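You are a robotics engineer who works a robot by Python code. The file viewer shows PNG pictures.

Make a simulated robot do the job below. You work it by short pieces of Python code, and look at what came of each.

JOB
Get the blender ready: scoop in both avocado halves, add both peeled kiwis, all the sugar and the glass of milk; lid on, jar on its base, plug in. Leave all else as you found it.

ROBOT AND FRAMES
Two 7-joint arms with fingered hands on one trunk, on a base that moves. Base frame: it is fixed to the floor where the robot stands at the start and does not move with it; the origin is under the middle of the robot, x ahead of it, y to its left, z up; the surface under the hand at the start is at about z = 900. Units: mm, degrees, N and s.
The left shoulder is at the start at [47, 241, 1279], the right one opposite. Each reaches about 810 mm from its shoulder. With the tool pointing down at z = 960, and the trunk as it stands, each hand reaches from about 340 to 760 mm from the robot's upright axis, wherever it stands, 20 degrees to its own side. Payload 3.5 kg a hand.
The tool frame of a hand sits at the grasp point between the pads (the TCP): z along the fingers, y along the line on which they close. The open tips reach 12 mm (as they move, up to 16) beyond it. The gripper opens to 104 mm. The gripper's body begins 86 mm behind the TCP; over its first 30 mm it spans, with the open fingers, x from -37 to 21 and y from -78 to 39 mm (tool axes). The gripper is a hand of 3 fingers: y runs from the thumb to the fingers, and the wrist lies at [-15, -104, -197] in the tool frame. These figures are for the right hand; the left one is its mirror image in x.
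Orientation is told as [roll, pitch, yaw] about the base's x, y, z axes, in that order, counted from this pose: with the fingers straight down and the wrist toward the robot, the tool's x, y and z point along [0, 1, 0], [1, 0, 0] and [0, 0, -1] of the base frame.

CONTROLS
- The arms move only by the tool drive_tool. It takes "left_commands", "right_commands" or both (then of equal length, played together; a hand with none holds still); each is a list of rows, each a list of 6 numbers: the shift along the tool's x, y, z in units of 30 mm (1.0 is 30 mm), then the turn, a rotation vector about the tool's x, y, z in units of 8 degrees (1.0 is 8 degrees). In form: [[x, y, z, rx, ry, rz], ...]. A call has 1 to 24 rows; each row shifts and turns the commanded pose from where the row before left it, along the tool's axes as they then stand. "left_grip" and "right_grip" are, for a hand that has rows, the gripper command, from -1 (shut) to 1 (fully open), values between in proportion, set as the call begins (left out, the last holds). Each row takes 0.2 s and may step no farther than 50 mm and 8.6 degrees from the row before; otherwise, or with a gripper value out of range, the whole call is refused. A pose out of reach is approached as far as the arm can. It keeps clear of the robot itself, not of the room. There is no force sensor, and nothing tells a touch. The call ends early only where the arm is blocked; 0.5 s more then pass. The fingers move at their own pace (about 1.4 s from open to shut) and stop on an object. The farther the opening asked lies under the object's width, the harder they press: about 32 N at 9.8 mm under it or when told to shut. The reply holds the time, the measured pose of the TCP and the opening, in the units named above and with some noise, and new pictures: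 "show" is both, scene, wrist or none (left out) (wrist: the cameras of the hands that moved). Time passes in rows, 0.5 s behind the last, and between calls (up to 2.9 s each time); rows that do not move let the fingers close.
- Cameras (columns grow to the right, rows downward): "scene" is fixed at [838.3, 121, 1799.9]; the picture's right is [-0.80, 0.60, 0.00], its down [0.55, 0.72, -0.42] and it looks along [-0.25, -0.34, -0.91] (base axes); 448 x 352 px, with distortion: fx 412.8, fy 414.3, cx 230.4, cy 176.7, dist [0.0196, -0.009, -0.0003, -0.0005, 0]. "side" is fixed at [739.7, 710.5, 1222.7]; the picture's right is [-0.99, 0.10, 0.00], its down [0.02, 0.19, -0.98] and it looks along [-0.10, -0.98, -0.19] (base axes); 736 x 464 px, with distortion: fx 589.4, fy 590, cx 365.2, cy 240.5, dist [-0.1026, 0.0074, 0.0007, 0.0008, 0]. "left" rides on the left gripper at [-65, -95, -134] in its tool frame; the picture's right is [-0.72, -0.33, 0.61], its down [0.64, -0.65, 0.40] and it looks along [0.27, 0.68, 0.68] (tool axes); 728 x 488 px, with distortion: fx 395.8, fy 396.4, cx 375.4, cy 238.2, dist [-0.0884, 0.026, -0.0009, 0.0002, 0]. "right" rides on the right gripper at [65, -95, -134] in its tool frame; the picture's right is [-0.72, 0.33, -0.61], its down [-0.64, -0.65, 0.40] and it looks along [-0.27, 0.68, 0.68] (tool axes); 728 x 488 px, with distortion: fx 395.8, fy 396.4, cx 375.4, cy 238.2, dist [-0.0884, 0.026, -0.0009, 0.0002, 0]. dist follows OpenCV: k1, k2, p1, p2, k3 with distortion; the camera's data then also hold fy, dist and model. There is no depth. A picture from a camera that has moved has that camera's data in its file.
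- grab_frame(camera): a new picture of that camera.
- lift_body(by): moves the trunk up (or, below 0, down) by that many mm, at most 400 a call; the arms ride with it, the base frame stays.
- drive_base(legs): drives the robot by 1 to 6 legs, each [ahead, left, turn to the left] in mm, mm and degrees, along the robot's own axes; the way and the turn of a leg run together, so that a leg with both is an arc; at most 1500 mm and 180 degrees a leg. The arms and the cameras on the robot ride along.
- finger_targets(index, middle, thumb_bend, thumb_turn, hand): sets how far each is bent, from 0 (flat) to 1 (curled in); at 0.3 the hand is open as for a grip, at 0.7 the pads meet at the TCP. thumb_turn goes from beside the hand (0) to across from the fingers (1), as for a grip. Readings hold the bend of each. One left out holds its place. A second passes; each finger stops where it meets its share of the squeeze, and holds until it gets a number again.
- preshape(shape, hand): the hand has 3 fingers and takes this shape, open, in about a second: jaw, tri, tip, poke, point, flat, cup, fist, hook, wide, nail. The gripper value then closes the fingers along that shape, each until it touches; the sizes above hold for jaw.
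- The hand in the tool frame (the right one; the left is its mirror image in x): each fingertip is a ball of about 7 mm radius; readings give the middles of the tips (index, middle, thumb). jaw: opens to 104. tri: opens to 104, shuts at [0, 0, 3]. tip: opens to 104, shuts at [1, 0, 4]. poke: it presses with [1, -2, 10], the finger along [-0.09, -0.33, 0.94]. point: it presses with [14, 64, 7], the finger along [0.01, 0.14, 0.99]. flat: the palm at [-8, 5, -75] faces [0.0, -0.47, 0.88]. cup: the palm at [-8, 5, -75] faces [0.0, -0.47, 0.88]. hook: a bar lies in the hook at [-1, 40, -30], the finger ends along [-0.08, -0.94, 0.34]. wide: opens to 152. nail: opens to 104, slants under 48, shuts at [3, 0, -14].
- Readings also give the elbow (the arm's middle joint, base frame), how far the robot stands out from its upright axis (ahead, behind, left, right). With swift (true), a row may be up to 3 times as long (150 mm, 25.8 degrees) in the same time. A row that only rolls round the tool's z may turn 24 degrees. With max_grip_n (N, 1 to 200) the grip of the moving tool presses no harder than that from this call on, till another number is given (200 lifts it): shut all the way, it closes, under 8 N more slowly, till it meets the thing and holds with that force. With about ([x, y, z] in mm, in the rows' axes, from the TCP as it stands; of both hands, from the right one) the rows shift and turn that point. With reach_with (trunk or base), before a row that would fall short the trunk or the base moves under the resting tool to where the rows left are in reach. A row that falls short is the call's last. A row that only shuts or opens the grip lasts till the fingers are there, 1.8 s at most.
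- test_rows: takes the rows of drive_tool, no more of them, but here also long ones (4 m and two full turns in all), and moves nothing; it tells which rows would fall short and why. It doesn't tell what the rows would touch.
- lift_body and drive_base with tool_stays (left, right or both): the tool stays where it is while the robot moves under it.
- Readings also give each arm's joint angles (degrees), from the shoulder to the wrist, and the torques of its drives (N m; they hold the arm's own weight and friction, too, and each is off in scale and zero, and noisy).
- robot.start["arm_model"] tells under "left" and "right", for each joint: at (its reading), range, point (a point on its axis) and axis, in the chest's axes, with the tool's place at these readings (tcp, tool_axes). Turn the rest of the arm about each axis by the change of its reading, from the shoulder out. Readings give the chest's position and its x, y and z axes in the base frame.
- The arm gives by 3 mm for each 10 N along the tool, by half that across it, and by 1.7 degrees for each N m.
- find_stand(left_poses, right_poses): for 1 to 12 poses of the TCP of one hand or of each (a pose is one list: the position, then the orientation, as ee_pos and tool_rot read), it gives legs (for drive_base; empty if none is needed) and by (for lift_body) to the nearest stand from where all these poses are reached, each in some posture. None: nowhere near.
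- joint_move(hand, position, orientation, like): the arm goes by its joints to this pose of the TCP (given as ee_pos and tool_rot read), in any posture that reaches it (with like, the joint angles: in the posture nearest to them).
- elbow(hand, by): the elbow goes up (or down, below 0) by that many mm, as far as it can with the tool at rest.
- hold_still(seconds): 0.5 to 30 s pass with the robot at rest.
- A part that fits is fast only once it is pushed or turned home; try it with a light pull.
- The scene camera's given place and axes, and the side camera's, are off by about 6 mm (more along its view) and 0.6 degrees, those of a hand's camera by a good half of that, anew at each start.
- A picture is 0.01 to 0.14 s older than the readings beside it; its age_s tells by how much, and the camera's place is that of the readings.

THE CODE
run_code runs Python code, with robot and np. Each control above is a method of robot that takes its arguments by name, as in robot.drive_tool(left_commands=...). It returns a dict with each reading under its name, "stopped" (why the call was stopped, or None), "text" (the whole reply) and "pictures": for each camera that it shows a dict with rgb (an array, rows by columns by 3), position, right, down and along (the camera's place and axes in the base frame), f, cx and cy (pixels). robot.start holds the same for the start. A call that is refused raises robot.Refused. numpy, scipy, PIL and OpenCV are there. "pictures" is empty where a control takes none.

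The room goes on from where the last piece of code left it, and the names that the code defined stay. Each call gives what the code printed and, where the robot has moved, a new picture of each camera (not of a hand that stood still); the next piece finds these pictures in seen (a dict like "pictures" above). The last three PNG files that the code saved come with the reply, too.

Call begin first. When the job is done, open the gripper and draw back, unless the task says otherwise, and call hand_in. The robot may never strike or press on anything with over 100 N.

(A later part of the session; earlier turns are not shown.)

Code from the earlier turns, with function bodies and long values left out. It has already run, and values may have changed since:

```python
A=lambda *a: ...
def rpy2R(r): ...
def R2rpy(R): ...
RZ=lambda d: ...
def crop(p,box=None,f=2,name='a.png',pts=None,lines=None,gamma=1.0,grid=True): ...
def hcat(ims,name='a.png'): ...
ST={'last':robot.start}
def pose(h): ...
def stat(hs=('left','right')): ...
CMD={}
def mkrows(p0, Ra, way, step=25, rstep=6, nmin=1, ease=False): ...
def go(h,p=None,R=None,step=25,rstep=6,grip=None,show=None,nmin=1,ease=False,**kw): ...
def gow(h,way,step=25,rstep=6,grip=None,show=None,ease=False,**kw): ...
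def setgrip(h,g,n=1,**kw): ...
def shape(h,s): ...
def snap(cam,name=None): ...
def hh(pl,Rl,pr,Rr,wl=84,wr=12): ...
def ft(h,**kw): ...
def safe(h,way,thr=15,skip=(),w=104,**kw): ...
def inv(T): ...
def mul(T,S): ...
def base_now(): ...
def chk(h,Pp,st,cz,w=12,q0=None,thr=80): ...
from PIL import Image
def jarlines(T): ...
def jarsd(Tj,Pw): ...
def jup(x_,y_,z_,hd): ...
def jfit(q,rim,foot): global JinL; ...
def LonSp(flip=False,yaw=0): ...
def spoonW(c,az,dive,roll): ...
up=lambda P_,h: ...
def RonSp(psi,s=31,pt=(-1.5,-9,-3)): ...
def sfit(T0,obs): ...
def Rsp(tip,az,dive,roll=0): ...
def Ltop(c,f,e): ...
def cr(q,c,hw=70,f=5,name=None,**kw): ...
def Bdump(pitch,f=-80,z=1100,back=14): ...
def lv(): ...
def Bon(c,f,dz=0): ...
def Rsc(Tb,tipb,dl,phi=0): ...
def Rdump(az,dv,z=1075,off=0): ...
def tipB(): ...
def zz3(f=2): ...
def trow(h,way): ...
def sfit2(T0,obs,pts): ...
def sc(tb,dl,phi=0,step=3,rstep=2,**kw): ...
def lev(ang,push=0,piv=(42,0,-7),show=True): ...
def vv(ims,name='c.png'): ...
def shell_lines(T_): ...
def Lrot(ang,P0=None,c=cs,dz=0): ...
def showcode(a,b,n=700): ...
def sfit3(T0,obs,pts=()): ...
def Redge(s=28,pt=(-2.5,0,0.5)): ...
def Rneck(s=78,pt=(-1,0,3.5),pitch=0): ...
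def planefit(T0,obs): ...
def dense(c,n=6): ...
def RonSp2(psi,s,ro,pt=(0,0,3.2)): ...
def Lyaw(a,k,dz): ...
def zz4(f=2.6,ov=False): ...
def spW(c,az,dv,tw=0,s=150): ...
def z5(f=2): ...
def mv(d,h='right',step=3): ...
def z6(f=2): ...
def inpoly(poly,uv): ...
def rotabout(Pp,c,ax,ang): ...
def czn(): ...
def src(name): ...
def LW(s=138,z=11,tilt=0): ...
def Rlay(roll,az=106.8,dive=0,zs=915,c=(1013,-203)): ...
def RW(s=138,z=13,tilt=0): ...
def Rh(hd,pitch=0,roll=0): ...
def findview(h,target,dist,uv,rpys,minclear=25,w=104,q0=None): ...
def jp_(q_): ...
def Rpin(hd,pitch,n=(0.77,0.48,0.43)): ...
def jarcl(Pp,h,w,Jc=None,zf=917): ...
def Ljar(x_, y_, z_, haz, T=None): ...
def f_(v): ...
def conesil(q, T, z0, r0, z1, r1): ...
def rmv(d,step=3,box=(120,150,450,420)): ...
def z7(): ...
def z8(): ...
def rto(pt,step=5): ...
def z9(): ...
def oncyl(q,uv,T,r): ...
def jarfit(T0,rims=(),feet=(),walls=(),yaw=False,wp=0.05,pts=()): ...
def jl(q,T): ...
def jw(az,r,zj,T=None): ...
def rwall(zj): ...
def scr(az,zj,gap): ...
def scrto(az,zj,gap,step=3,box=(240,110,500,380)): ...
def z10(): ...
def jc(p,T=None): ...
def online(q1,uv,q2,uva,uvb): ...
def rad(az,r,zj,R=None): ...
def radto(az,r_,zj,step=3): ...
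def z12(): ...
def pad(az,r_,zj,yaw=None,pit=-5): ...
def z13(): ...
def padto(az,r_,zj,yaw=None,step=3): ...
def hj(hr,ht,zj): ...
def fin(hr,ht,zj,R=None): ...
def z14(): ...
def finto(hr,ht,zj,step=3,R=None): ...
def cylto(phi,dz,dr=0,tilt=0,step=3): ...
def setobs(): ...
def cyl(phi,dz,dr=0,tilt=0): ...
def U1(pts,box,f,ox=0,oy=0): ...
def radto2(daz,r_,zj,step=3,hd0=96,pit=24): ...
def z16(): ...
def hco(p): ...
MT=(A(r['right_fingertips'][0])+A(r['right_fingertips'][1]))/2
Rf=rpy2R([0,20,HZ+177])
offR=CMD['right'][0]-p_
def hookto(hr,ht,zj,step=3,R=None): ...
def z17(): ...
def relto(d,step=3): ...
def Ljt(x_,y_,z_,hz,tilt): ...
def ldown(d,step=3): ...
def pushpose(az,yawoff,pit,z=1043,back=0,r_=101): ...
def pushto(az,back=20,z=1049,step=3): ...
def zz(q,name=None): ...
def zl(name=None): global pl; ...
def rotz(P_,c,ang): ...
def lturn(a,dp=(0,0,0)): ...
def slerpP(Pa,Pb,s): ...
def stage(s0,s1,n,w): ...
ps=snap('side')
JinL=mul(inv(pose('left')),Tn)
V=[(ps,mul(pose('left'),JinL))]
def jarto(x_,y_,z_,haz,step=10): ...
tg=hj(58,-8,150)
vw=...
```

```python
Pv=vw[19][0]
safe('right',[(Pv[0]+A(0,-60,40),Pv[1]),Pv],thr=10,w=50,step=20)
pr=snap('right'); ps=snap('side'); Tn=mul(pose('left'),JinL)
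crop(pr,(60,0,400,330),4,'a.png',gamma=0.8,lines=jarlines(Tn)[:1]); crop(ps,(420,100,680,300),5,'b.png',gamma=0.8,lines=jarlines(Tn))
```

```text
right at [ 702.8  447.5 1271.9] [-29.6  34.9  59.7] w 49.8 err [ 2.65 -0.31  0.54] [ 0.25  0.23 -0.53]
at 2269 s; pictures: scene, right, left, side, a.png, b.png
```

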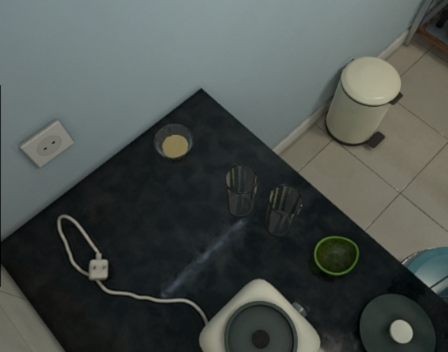

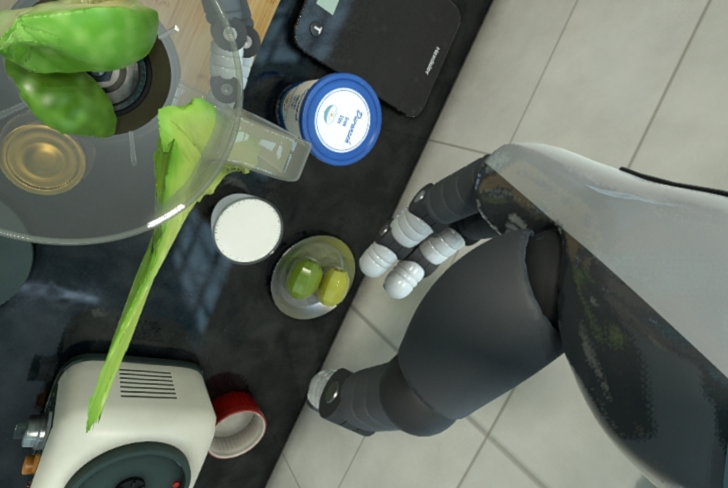

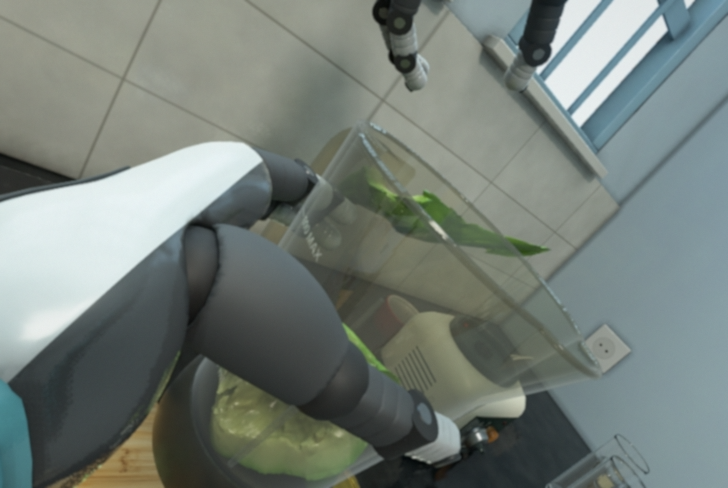

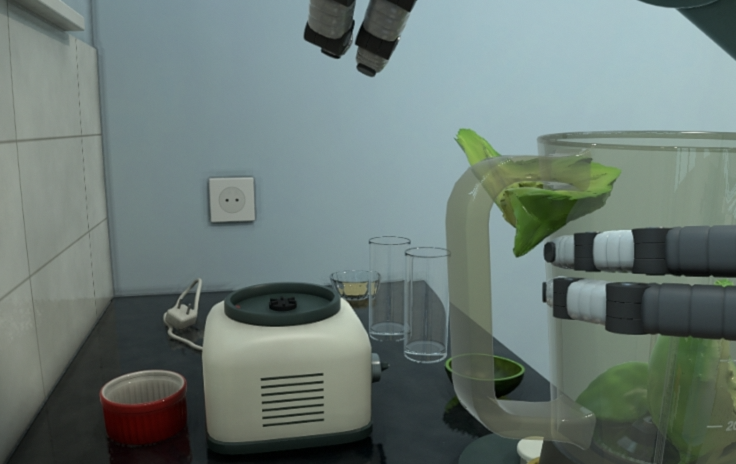

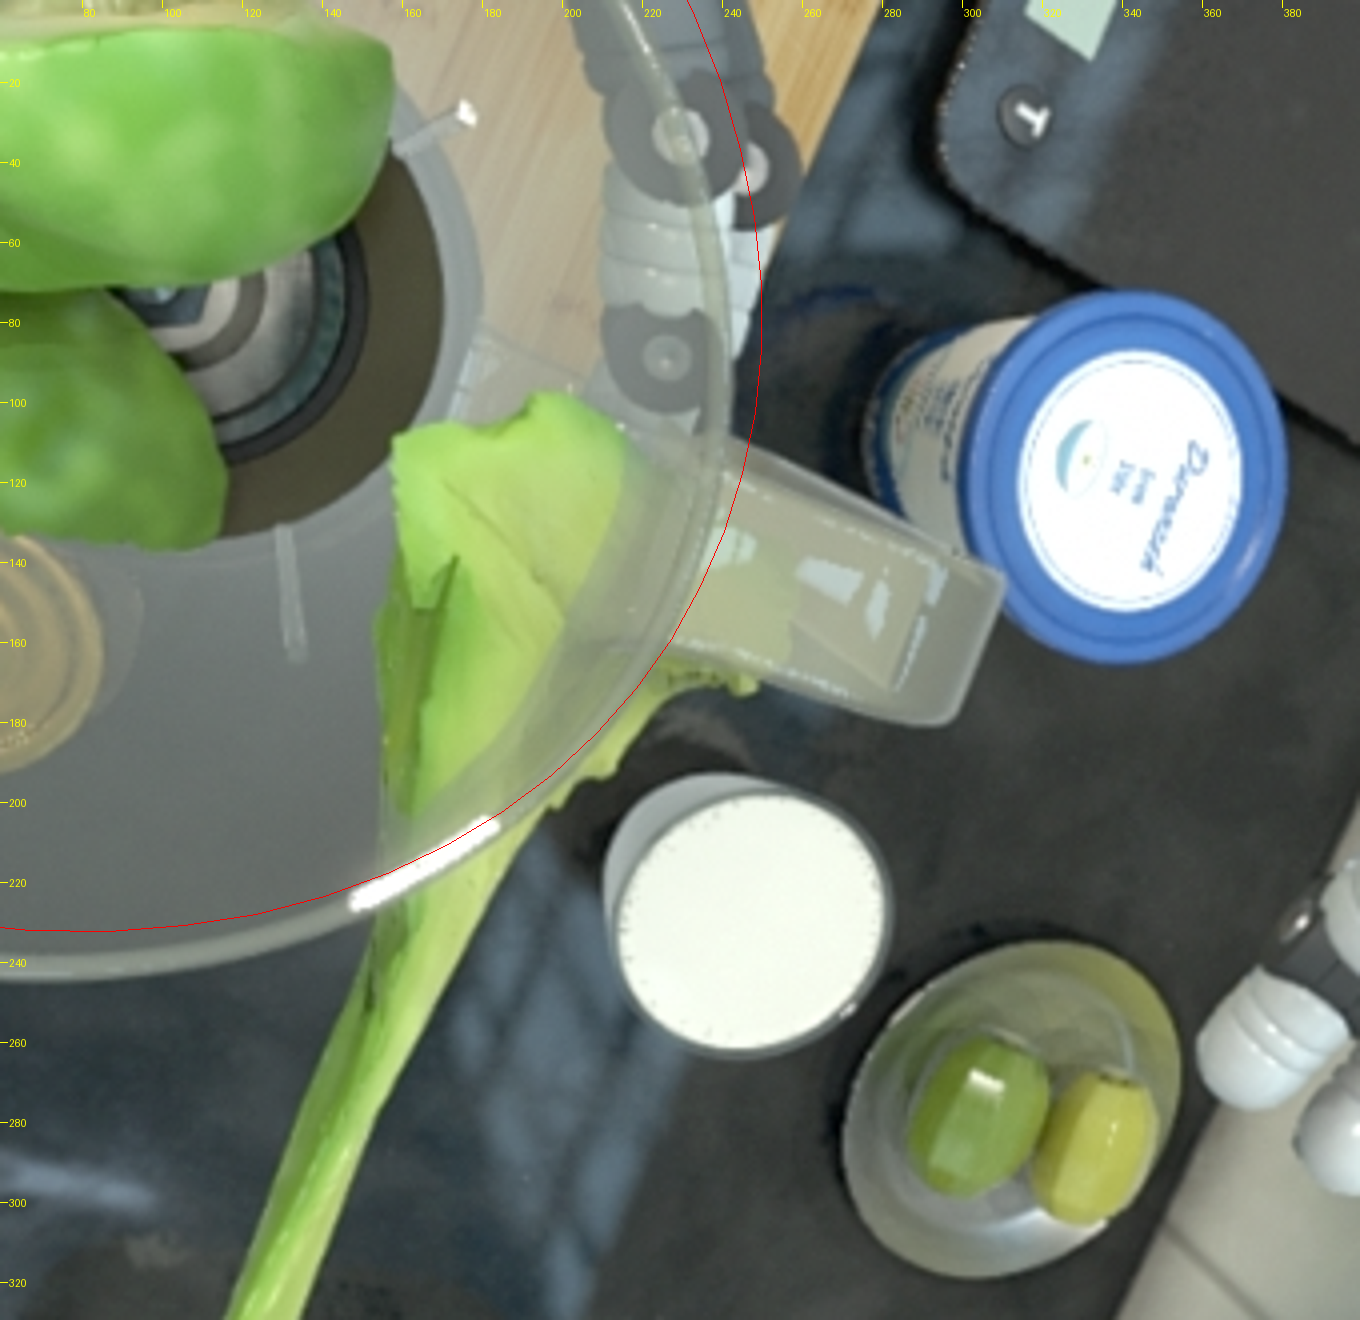

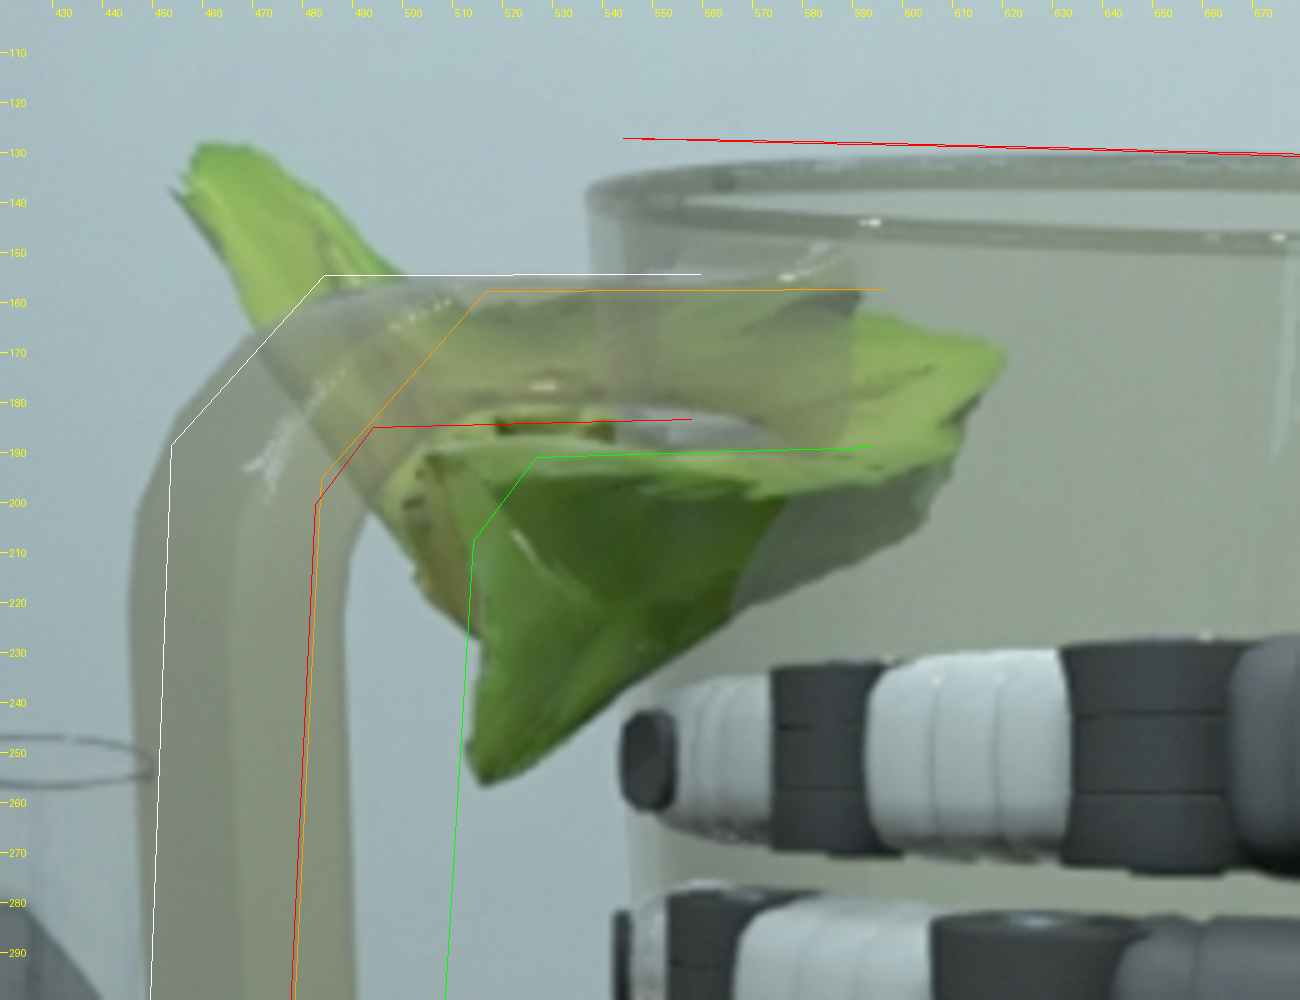

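```python
print(MT,R2rpy(Rf),offR); print(src('handsph'))
b4=(60,0,400,330); b5=(420,100,680,300)
rims=[(pr,U1([(20,972),(200,962),(370,897),(560,770),(680,610),(722,440),(712,220),(630,10)],b4,4)),
      (ps,U1([(590,195),(700,172),(900,160),(1200,160),(870,222),(1280,238)],b5,5)),
      (V[1][0] if False else ps,U1([(700,208)],b5,5))]
walls=[(ps,U1([(600,330),(622,650),(635,930)],b5,5))]
pl=snap('left'); Tn=mul(pose('left'),JinL)
feet=[(pl,[(157,420),(162,392),(160,455)])]
Tn=jarfit(Tn,rims,feet,walls,wp=0.05); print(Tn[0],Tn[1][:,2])
for dy in (0,-3,-6):
    Tt=(Tn[0],Tn[1]@RZ(dy)); crop(pr,(180,80,330,200),4,'t%d.png'%-dy,gamma=0.8,lines=jarlines(Tt))
hcat([Image.open('t%d.png'%a) for a in (0,3,6)],'a.png')
crop(ps,(420,100,736,464),3,'b.png',gamma=0.8,lines=jarlines(Tn)); crop(pl,(130,100,640,488),2,'c.png',gamma=0.8,lines=jarlines(Tn))
```

```text
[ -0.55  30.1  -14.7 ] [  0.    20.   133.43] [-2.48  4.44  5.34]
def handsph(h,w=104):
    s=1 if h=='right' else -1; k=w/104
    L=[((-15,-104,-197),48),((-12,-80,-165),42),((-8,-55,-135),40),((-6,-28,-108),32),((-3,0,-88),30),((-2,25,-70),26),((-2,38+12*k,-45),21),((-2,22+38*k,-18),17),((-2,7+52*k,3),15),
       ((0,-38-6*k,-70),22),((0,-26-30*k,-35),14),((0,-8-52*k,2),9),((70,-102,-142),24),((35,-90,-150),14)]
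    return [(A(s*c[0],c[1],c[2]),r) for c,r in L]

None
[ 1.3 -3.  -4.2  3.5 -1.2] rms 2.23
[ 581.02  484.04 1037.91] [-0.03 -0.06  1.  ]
at 2269 s; pictures: a.png, b.png, c.png
```

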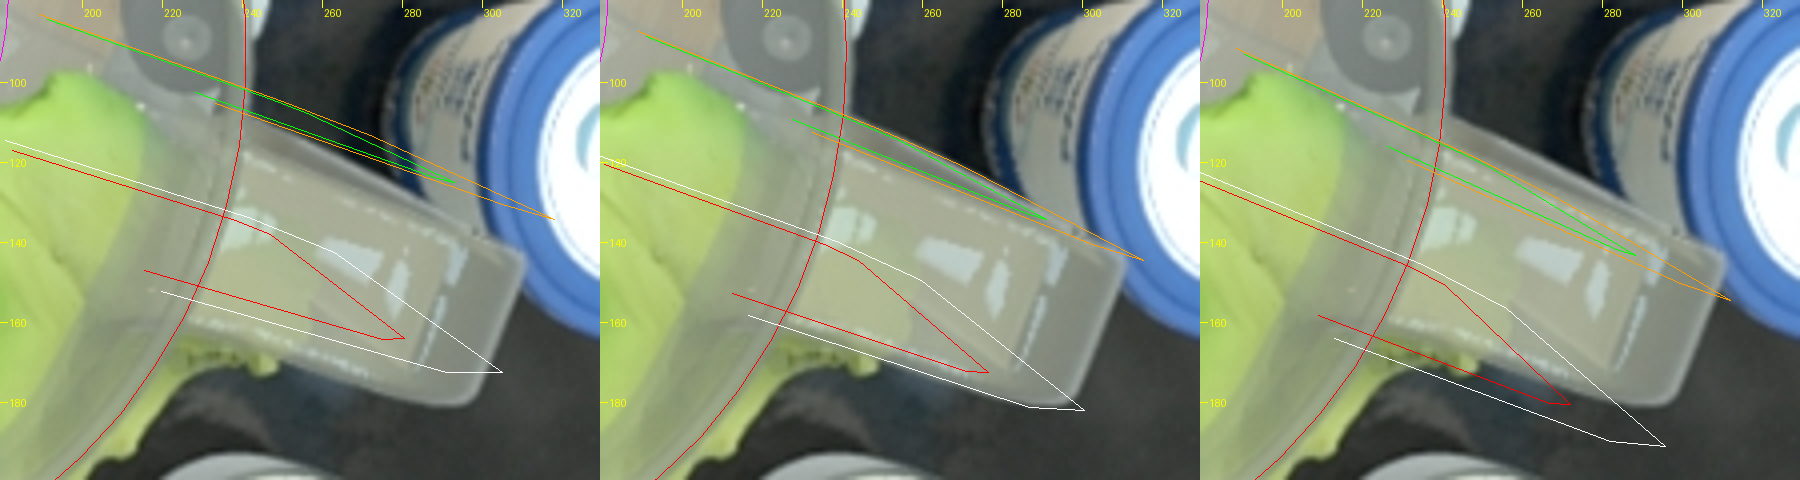

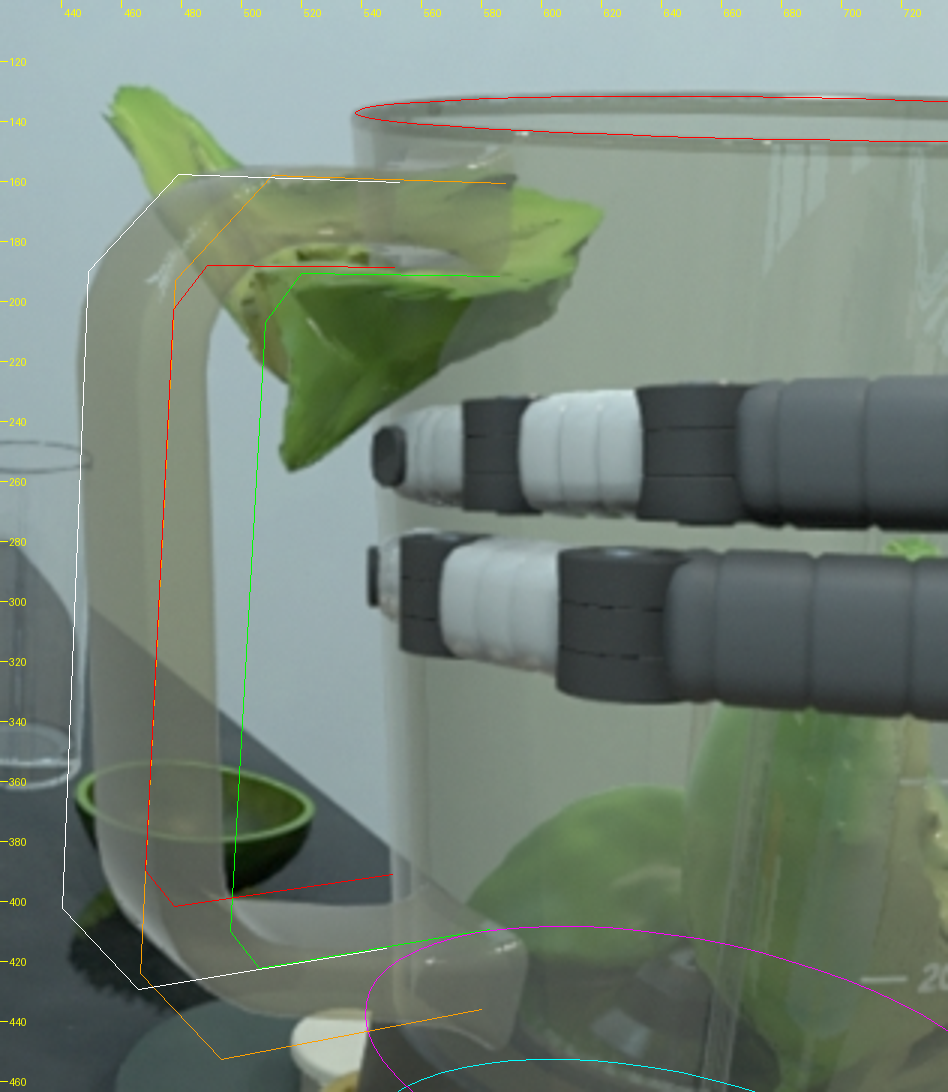

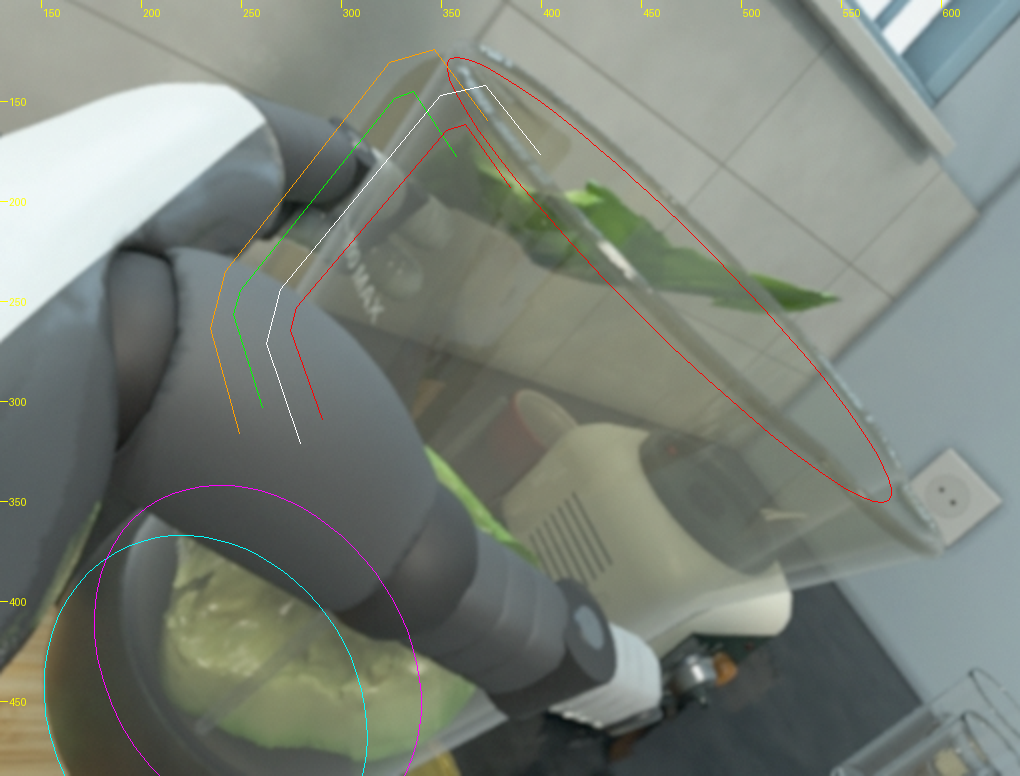

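```python
Tn=(Tn[0],Tn[1]@RZ(-3)); JinL=mul(inv(pose('left')),Tn); setobs()
go('right',CMD['right'][0]+A(-20,0,40),CMD['right'][1],step=15)
for i in range(3): ft('right',index=0.6,middle=0.6,thumb_bend=0.1,thumb_turn=0)
print(ST['last']['right_fingertips'],ST['last']['right_bend'])
MTs=A(ST['last']['right_fingertips'][1])
def sidep(a,r_,zj,pit=-25,yo=0):
    # middle fingertip at angle a from the handle
    T_=mul(pose('left'),JinL); Rj=T_[1]@RZ(180+a)
    p=T_[0]+Rj@A(r_,0,zj); R=Rj@RZ(yo)@rpy2R([0,pit,0]); return (p-R@MTs,R)
for a in (32,0,-20):
    P_=sidep(a,43,137); print(a,P_[0].round(),R2rpy(P_[1]).round(),chk('right',P_,base_now(),czn(),w=30,thr=-100,q0=A([80,20,-60,80,50,-80,0])),hh(*CMD['left'],*P_,115,30))
```

```text
right at [ 683.   447.5 1312.8] [-29.6  34.9  59.7] w 49.8 err [ 2.85 -0.31  1.44] [ 0.25  0.23 -0.53]
[[5.6, 20.5, 4.2], [-11.0, 20.1, 3.6], [107.5, -42.8, -87.5]] [0.6, 0.6, 0.03, 0.04]
32 [ 587.  500. 1171.] [  2. -28.  42.] ([62, 43, -41, 132, 38, -77, 45], 0.0, {}) (-9, 'hand6', 'hand8')
0 [ 598.  491. 1171.] [  3. -27.  10.] ([71, 29, -54, 129, 15, -111, 68], 0.0, {}) (-7, 'hand7', 'hand8')
-20 [ 602.  483. 1170.] [  4. -26. -11.] ([112, 27, -98, 121, 46, -111, 115], 0.0, {}) (-18, 'hand12', 'hand12')
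at 2274 s; pictures: scene, right, side
```

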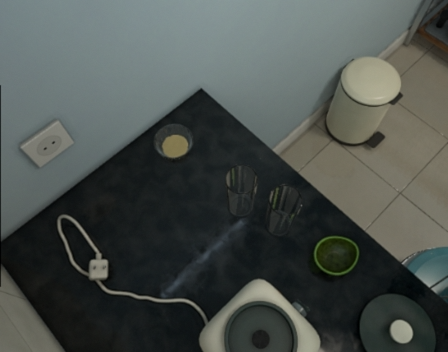

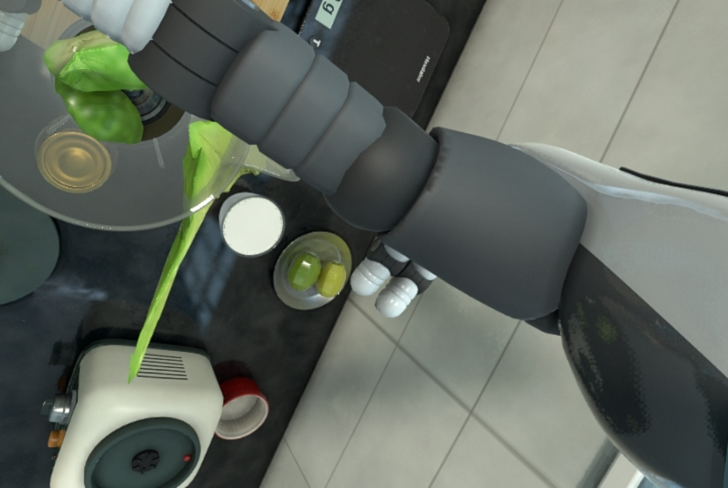

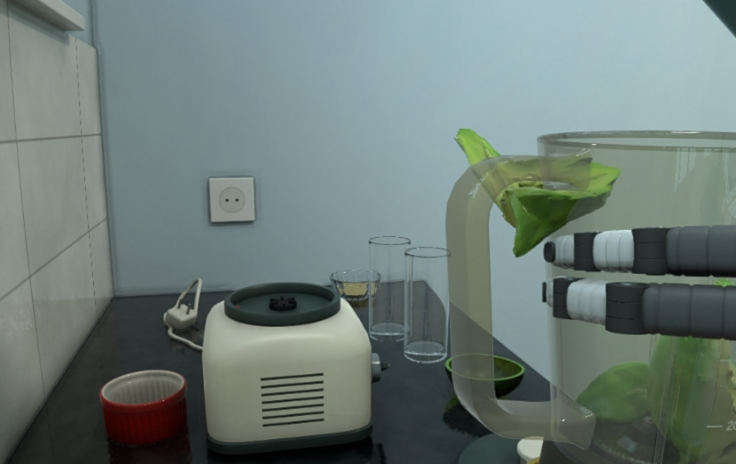

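```python
shape('right','jaw'); setgrip('right',4/52-1,6,max_grip_n=200); print(ST['last']['right_fingertips'])
DIP=A(-11,23,-14)
def sidep(a,r_,zj,pit=-20,yaw=42):
    T_=mul(pose('left'),JinL); Rj=T_[1]@RZ(180+a)
    p=T_[0]+Rj@A(r_,0,zj); R=T_[1]@RZ(180+yaw)@rpy2R([0,pit,0]); return (p-R@DIP,R)
for a in (32,0,-20):
    P_=sidep(a,42,152); print(a,P_[0].round(),R2rpy(P_[1]).round(),chk('right',P_,base_now(),czn(),w=8,thr=-100,q0=A([80,20,-60,80,50,-80,0])),jc(P_[0]+P_[1]@A(0,-50,-75)),jc(P_[0]+P_[1]@A(6,23,-14)))
P_=sidep(34,40,152); up_=mul(pose('left'),JinL)[1][:,2]
way=[(P_[0]+up_*110,P_[1]),(P_[0]+up_*45,P_[1])]
print(trow('right',way+[P_])); gow('right',way,step=15)
pr=snap('right'); ps=snap('side'); Tn=mul(pose('left'),JinL)
crop(pr,(150,100,550,450),3,'a.png',gamma=0.8,lines=jarlines(Tn)); crop(ps,(420,0,736,300),3,'b.png',gamma=0.8,lines=jarlines(Tn),pts=[pose('right')[0]+pose('right')[1]@DIP])
```

```text
right at [ 682.9  447.5 1312.6] [-29.6  34.9  59.7] w 3.6 err [ 2.75 -0.31  1.24] [ 0.25  0.23 -0.53]
[[5.7, 8.9, 4.2], [-11.1, 9.1, 4.0], [0.7, -9.6, 2.7]]
32 [ 589.  498. 1170.] [  1. -24.  53.] ([64, 45, -39, 125, 54, -72, 31], 0.2, {}) az -131 r 48 zj 184 (wall 62) az 66 r 42 zj 152 (wall 59)
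0 [ 600.  477. 1169.] [  1. -24.  53.] ([62, 49, -37, 124, 57, -70, 28], 0.0, {}) az -111 r 61 zj 184 (wall 62) az 33 r 33 zj 152 (wall 59)
-20 [ 600.  463. 1168.] [  1. -24.  53.] ([60, 52, -35, 125, 59, -68, 27], 0.0, {}) az -106 r 74 zj 184 (wall 62) az 7 r 28 zj 152 (wall 59)
every row is in reach
right fingertips at the last pose, as now bent (base frame): [[591.0, 510.0, 1171.0], [604.0, 499.0, 1171.0], [585.0, 492.0, 1164.0]]
right at [ 588.5  495.1 1217.2] [  0.9 -23.7  52.2] w 3.6 err [2.65 0.18 2.16] [ 0.06 -0.1  -0.5 ]
at 2283 s; pictures: scene, right, left, side, a.png, b.png
```

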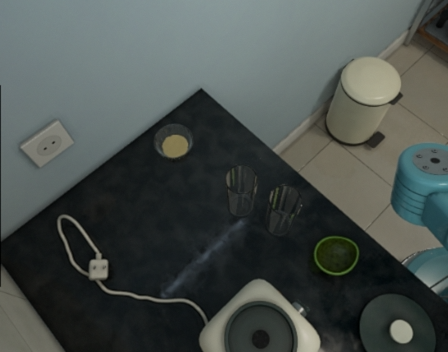

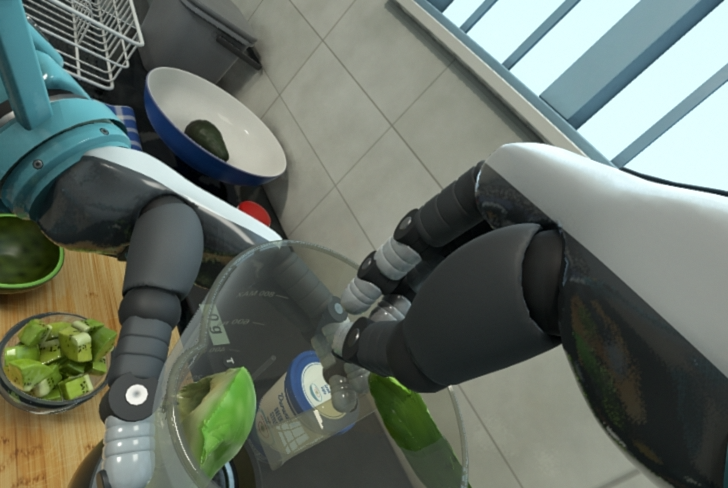

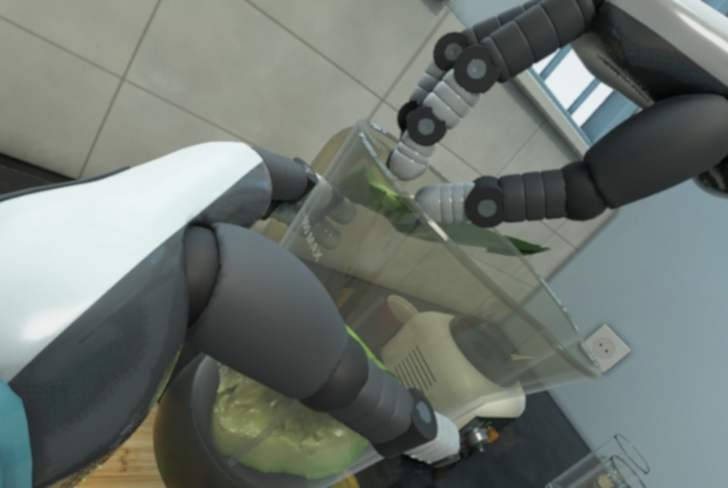

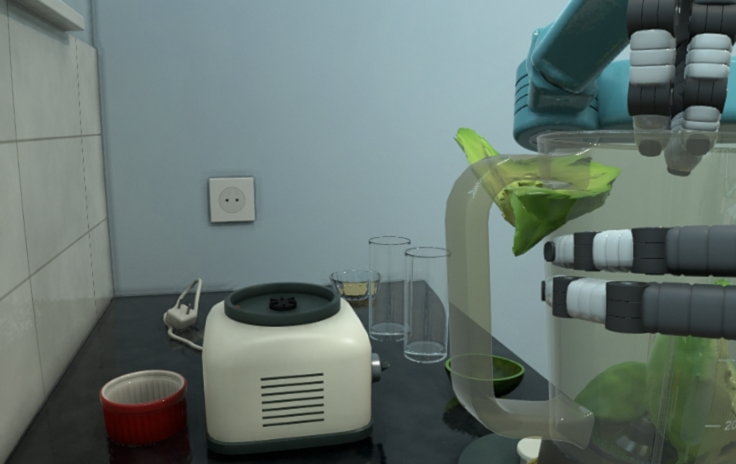

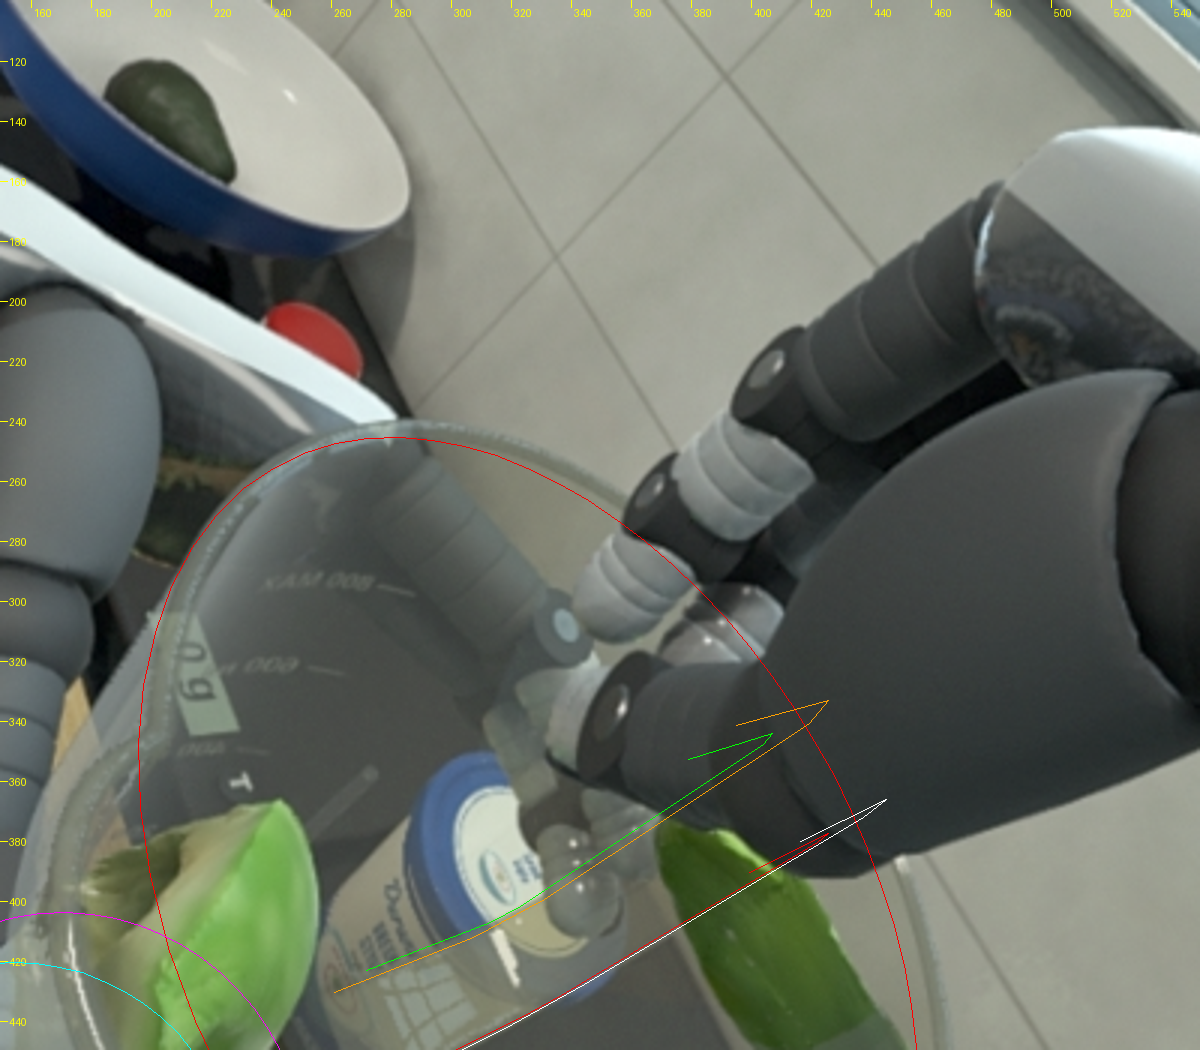

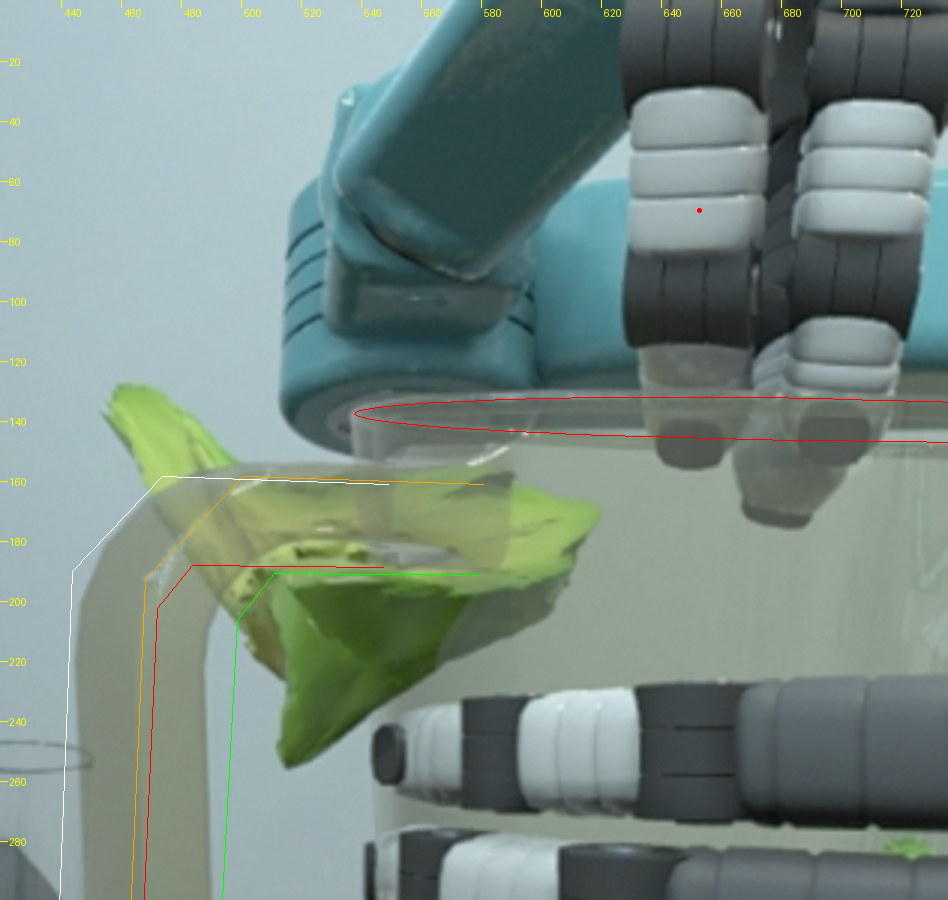

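```python
offS=pose('right')[0]-CMD['right'][0]
TJfix=mul(pose('left'),JinL)
def sideto(a,r_,zj,pit=-14,yaw=42,step=3):
    T_=TJfix; Rj=T_[1]@RZ(180+a)
    p=T_[0]+Rj@A(r_,0,zj); R=T_[1]@RZ(180+yaw)@rpy2R([0,pit,0]); p=p-R@DIP
    go('right',p-offS,R,step=step,rstep=3); r=ST['last']
    print('   R',r['right_joint torques'],'L',r['left_joint torques'],'Ldev',(pose('left')[0]-CMD['left'][0]).round(1),r['left_gripper_width'],r['right_fingertips'][1])
    q=snap('side'); q2=snap('left')
    return crop(q,(450,60,736,290),2.2,None,gamma=0.8,grid=False),crop(q2,(300,80,560,290),2.4,None,gamma=0.8,grid=False)
k0=sideto(36,42,190,step=8); k1=sideto(36,42,162,step=5); k2=sideto(24,43,162); k3=sideto(12,43,162)
hcat([k1[0],k2[0],k3[0]],'a.png'); hcat([k1[1],k2[1],k3[1]],'b.png')
```

```text
right at [ 585.7  497.  1210.7] [  1.  -17.7  52.2] w 3.6 err [3.23 1.43 3.03] [ 0.05 -0.11 -0.36]
   R [10.94, 0.94, 4.88, 0.29, -0.47, 0.56, 0.12] L [16.4, -1.19, 9.92, 2.79, -0.29, 1.33, 0.06] Ldev [-3.1  0.4  1.6] 113.6 [-11.1, 9.1, 4.0]
right at [ 585.2  497.6 1182.1] [  0.9 -18.   52.2] w 3.6 err [2.06 0.33 2.37] [ 0.23 -0.36 -0.39]
   R [9.99, 1.15, 4.35, 0.33, -0.4, 0.61, 0.12] L [16.85, -1.97, 10.96, 3.74, -0.34, 1.74, 0.01] Ldev [-3.8  1.2 -0.1] 113.5 [-11.1, 9.1, 4.0]
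right at [ 590.8  491.3 1181.6] [  0.9 -18.   52.2] w 3.1 err [1.1  0.09 2.08] [ 0.23 -0.36 -0.39]
   R [10.7, 1.09, 4.87, -0.47, -0.55, 0.54, 0.11] L [16.48, -1.75, 9.98, 3.86, -0.41, 1.66, -0.04] Ldev [-2.4 -0.8  2.1] 113.6 [-10.6, 8.3, 3.6]
right at [ 593.5  484.6 1180.4] [  0.9 -17.9  52.2] w 4.4 err [-0.54  1.26  1.25] [ 0.15 -0.3  -0.39]
   R [10.02, 2.3, 4.57, -1.13, -0.75, 0.27, 0.04] L [17.22, -2.02, 10.03, 3.75, -0.34, 1.91, -0.08] Ldev [-2.3 -1.3  0.8] 113.4 [-10.5, 9.5, 4.0]
at 2288 s; pictures: scene, right, side, a.png, b.png
```

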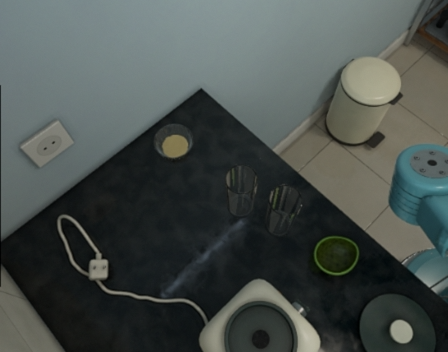

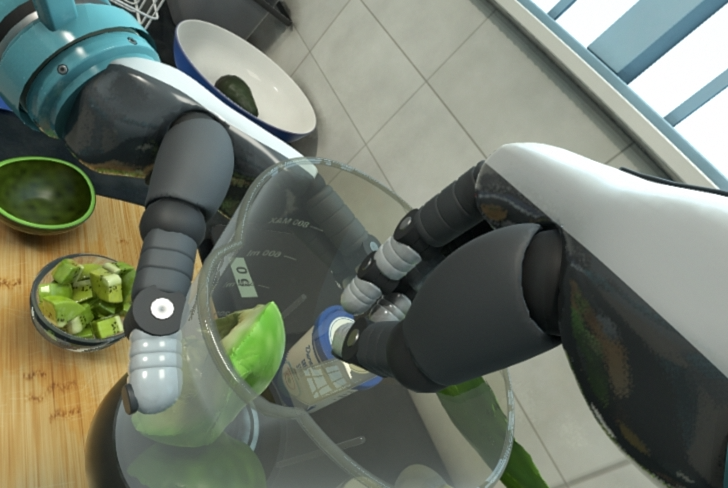

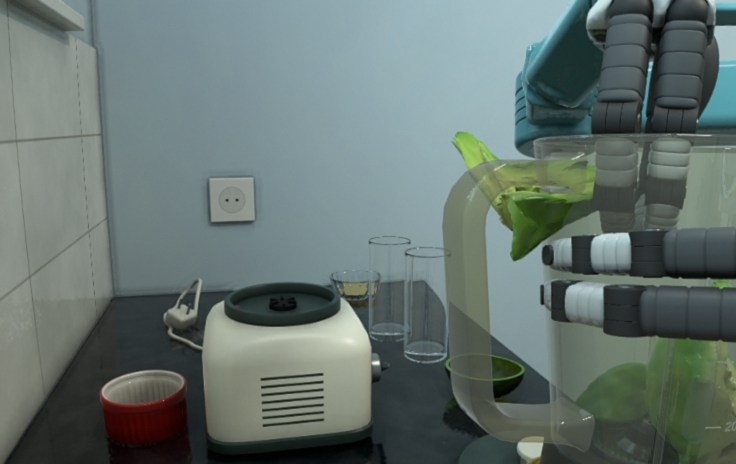

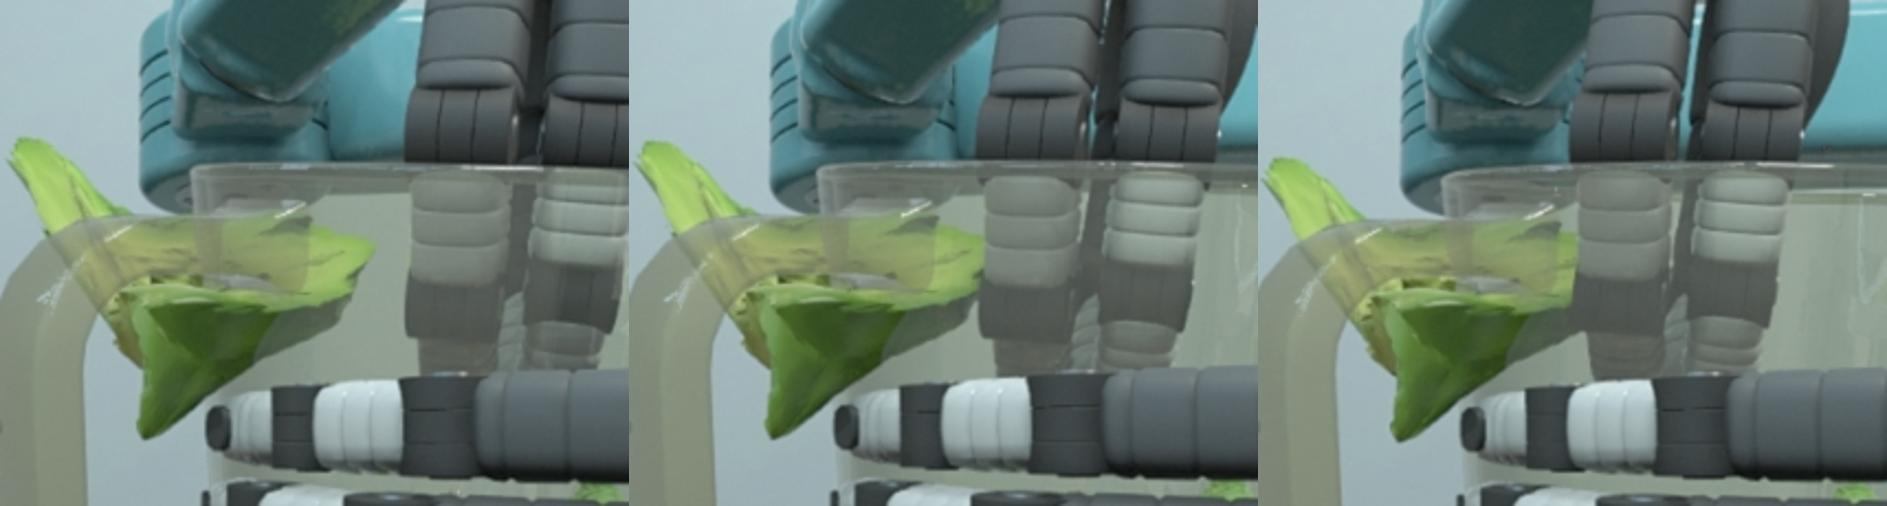

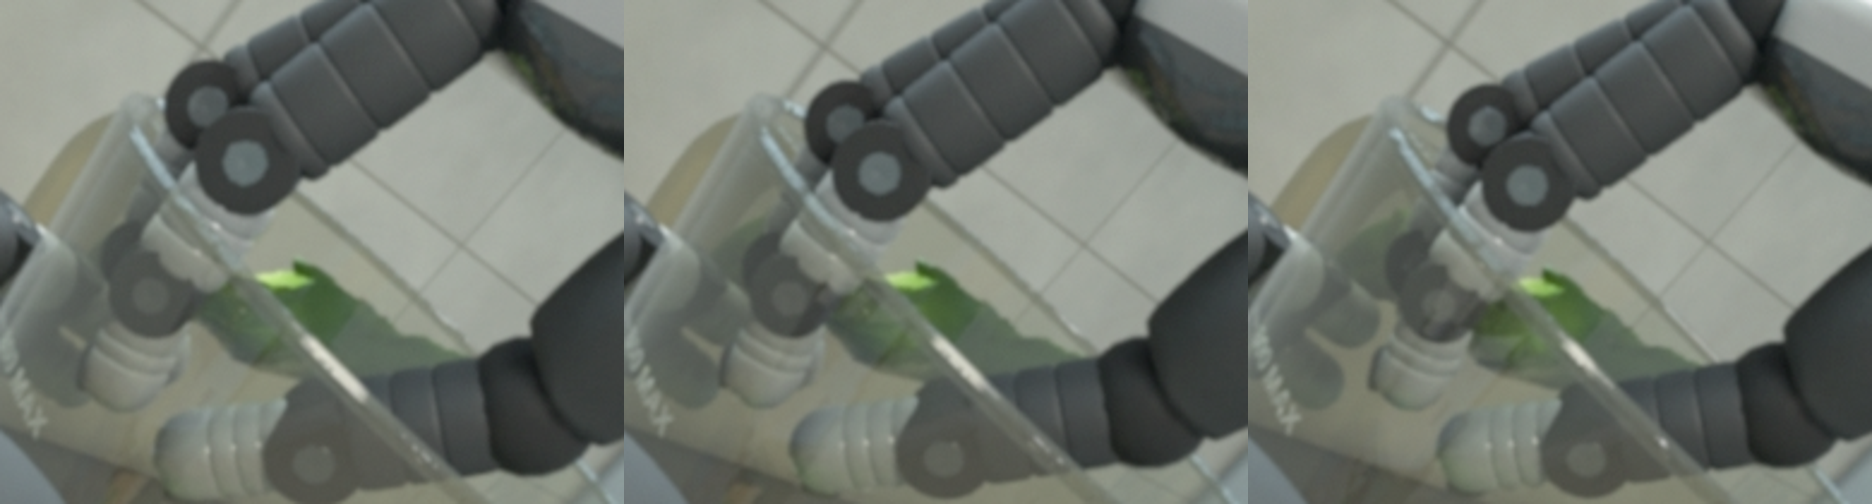

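```python
k4=sideto(0,44,162); k5=sideto(-12,45,162)
hcat([k3[0],k4[0],k5[0]],'a.png'); hcat([k3[1],k4[1],k5[1]],'b.png')
```

```text
right at [ 597.5  476.2 1180.8] [  0.9 -18.   52.7] w 3.4 err [-0.13  1.26  2.08] [ 0.23 -0.36  0.11]
   R [10.03, 3.75, 5.05, -2.26, -1.16, -0.13, -0.09] L [17.31, -1.01, 10.28, 3.8, -0.45, 1.9, -0.07] Ldev [-1.  -1.6  0.2] 113.4 [-11.4, 9.4, 4.1]
right at [ 598.8  468.9 1180.1] [  1.3 -17.9  52.6] w 4.2 err [-0.61  3.13  1.89] [ 0.38 -0.    0.13]
   R [10.3, 5.1, 4.82, -2.61, -1.32, -0.65, -0.11] L [17.41, -0.17, 10.88, 3.33, -0.45, 1.8, -0.02] Ldev [-3.4 -2.3  1. ] 106.2 [-10.0, 10.3, 3.6]
at 2290 s; pictures: scene, right, left, side, a.png, b.png
```

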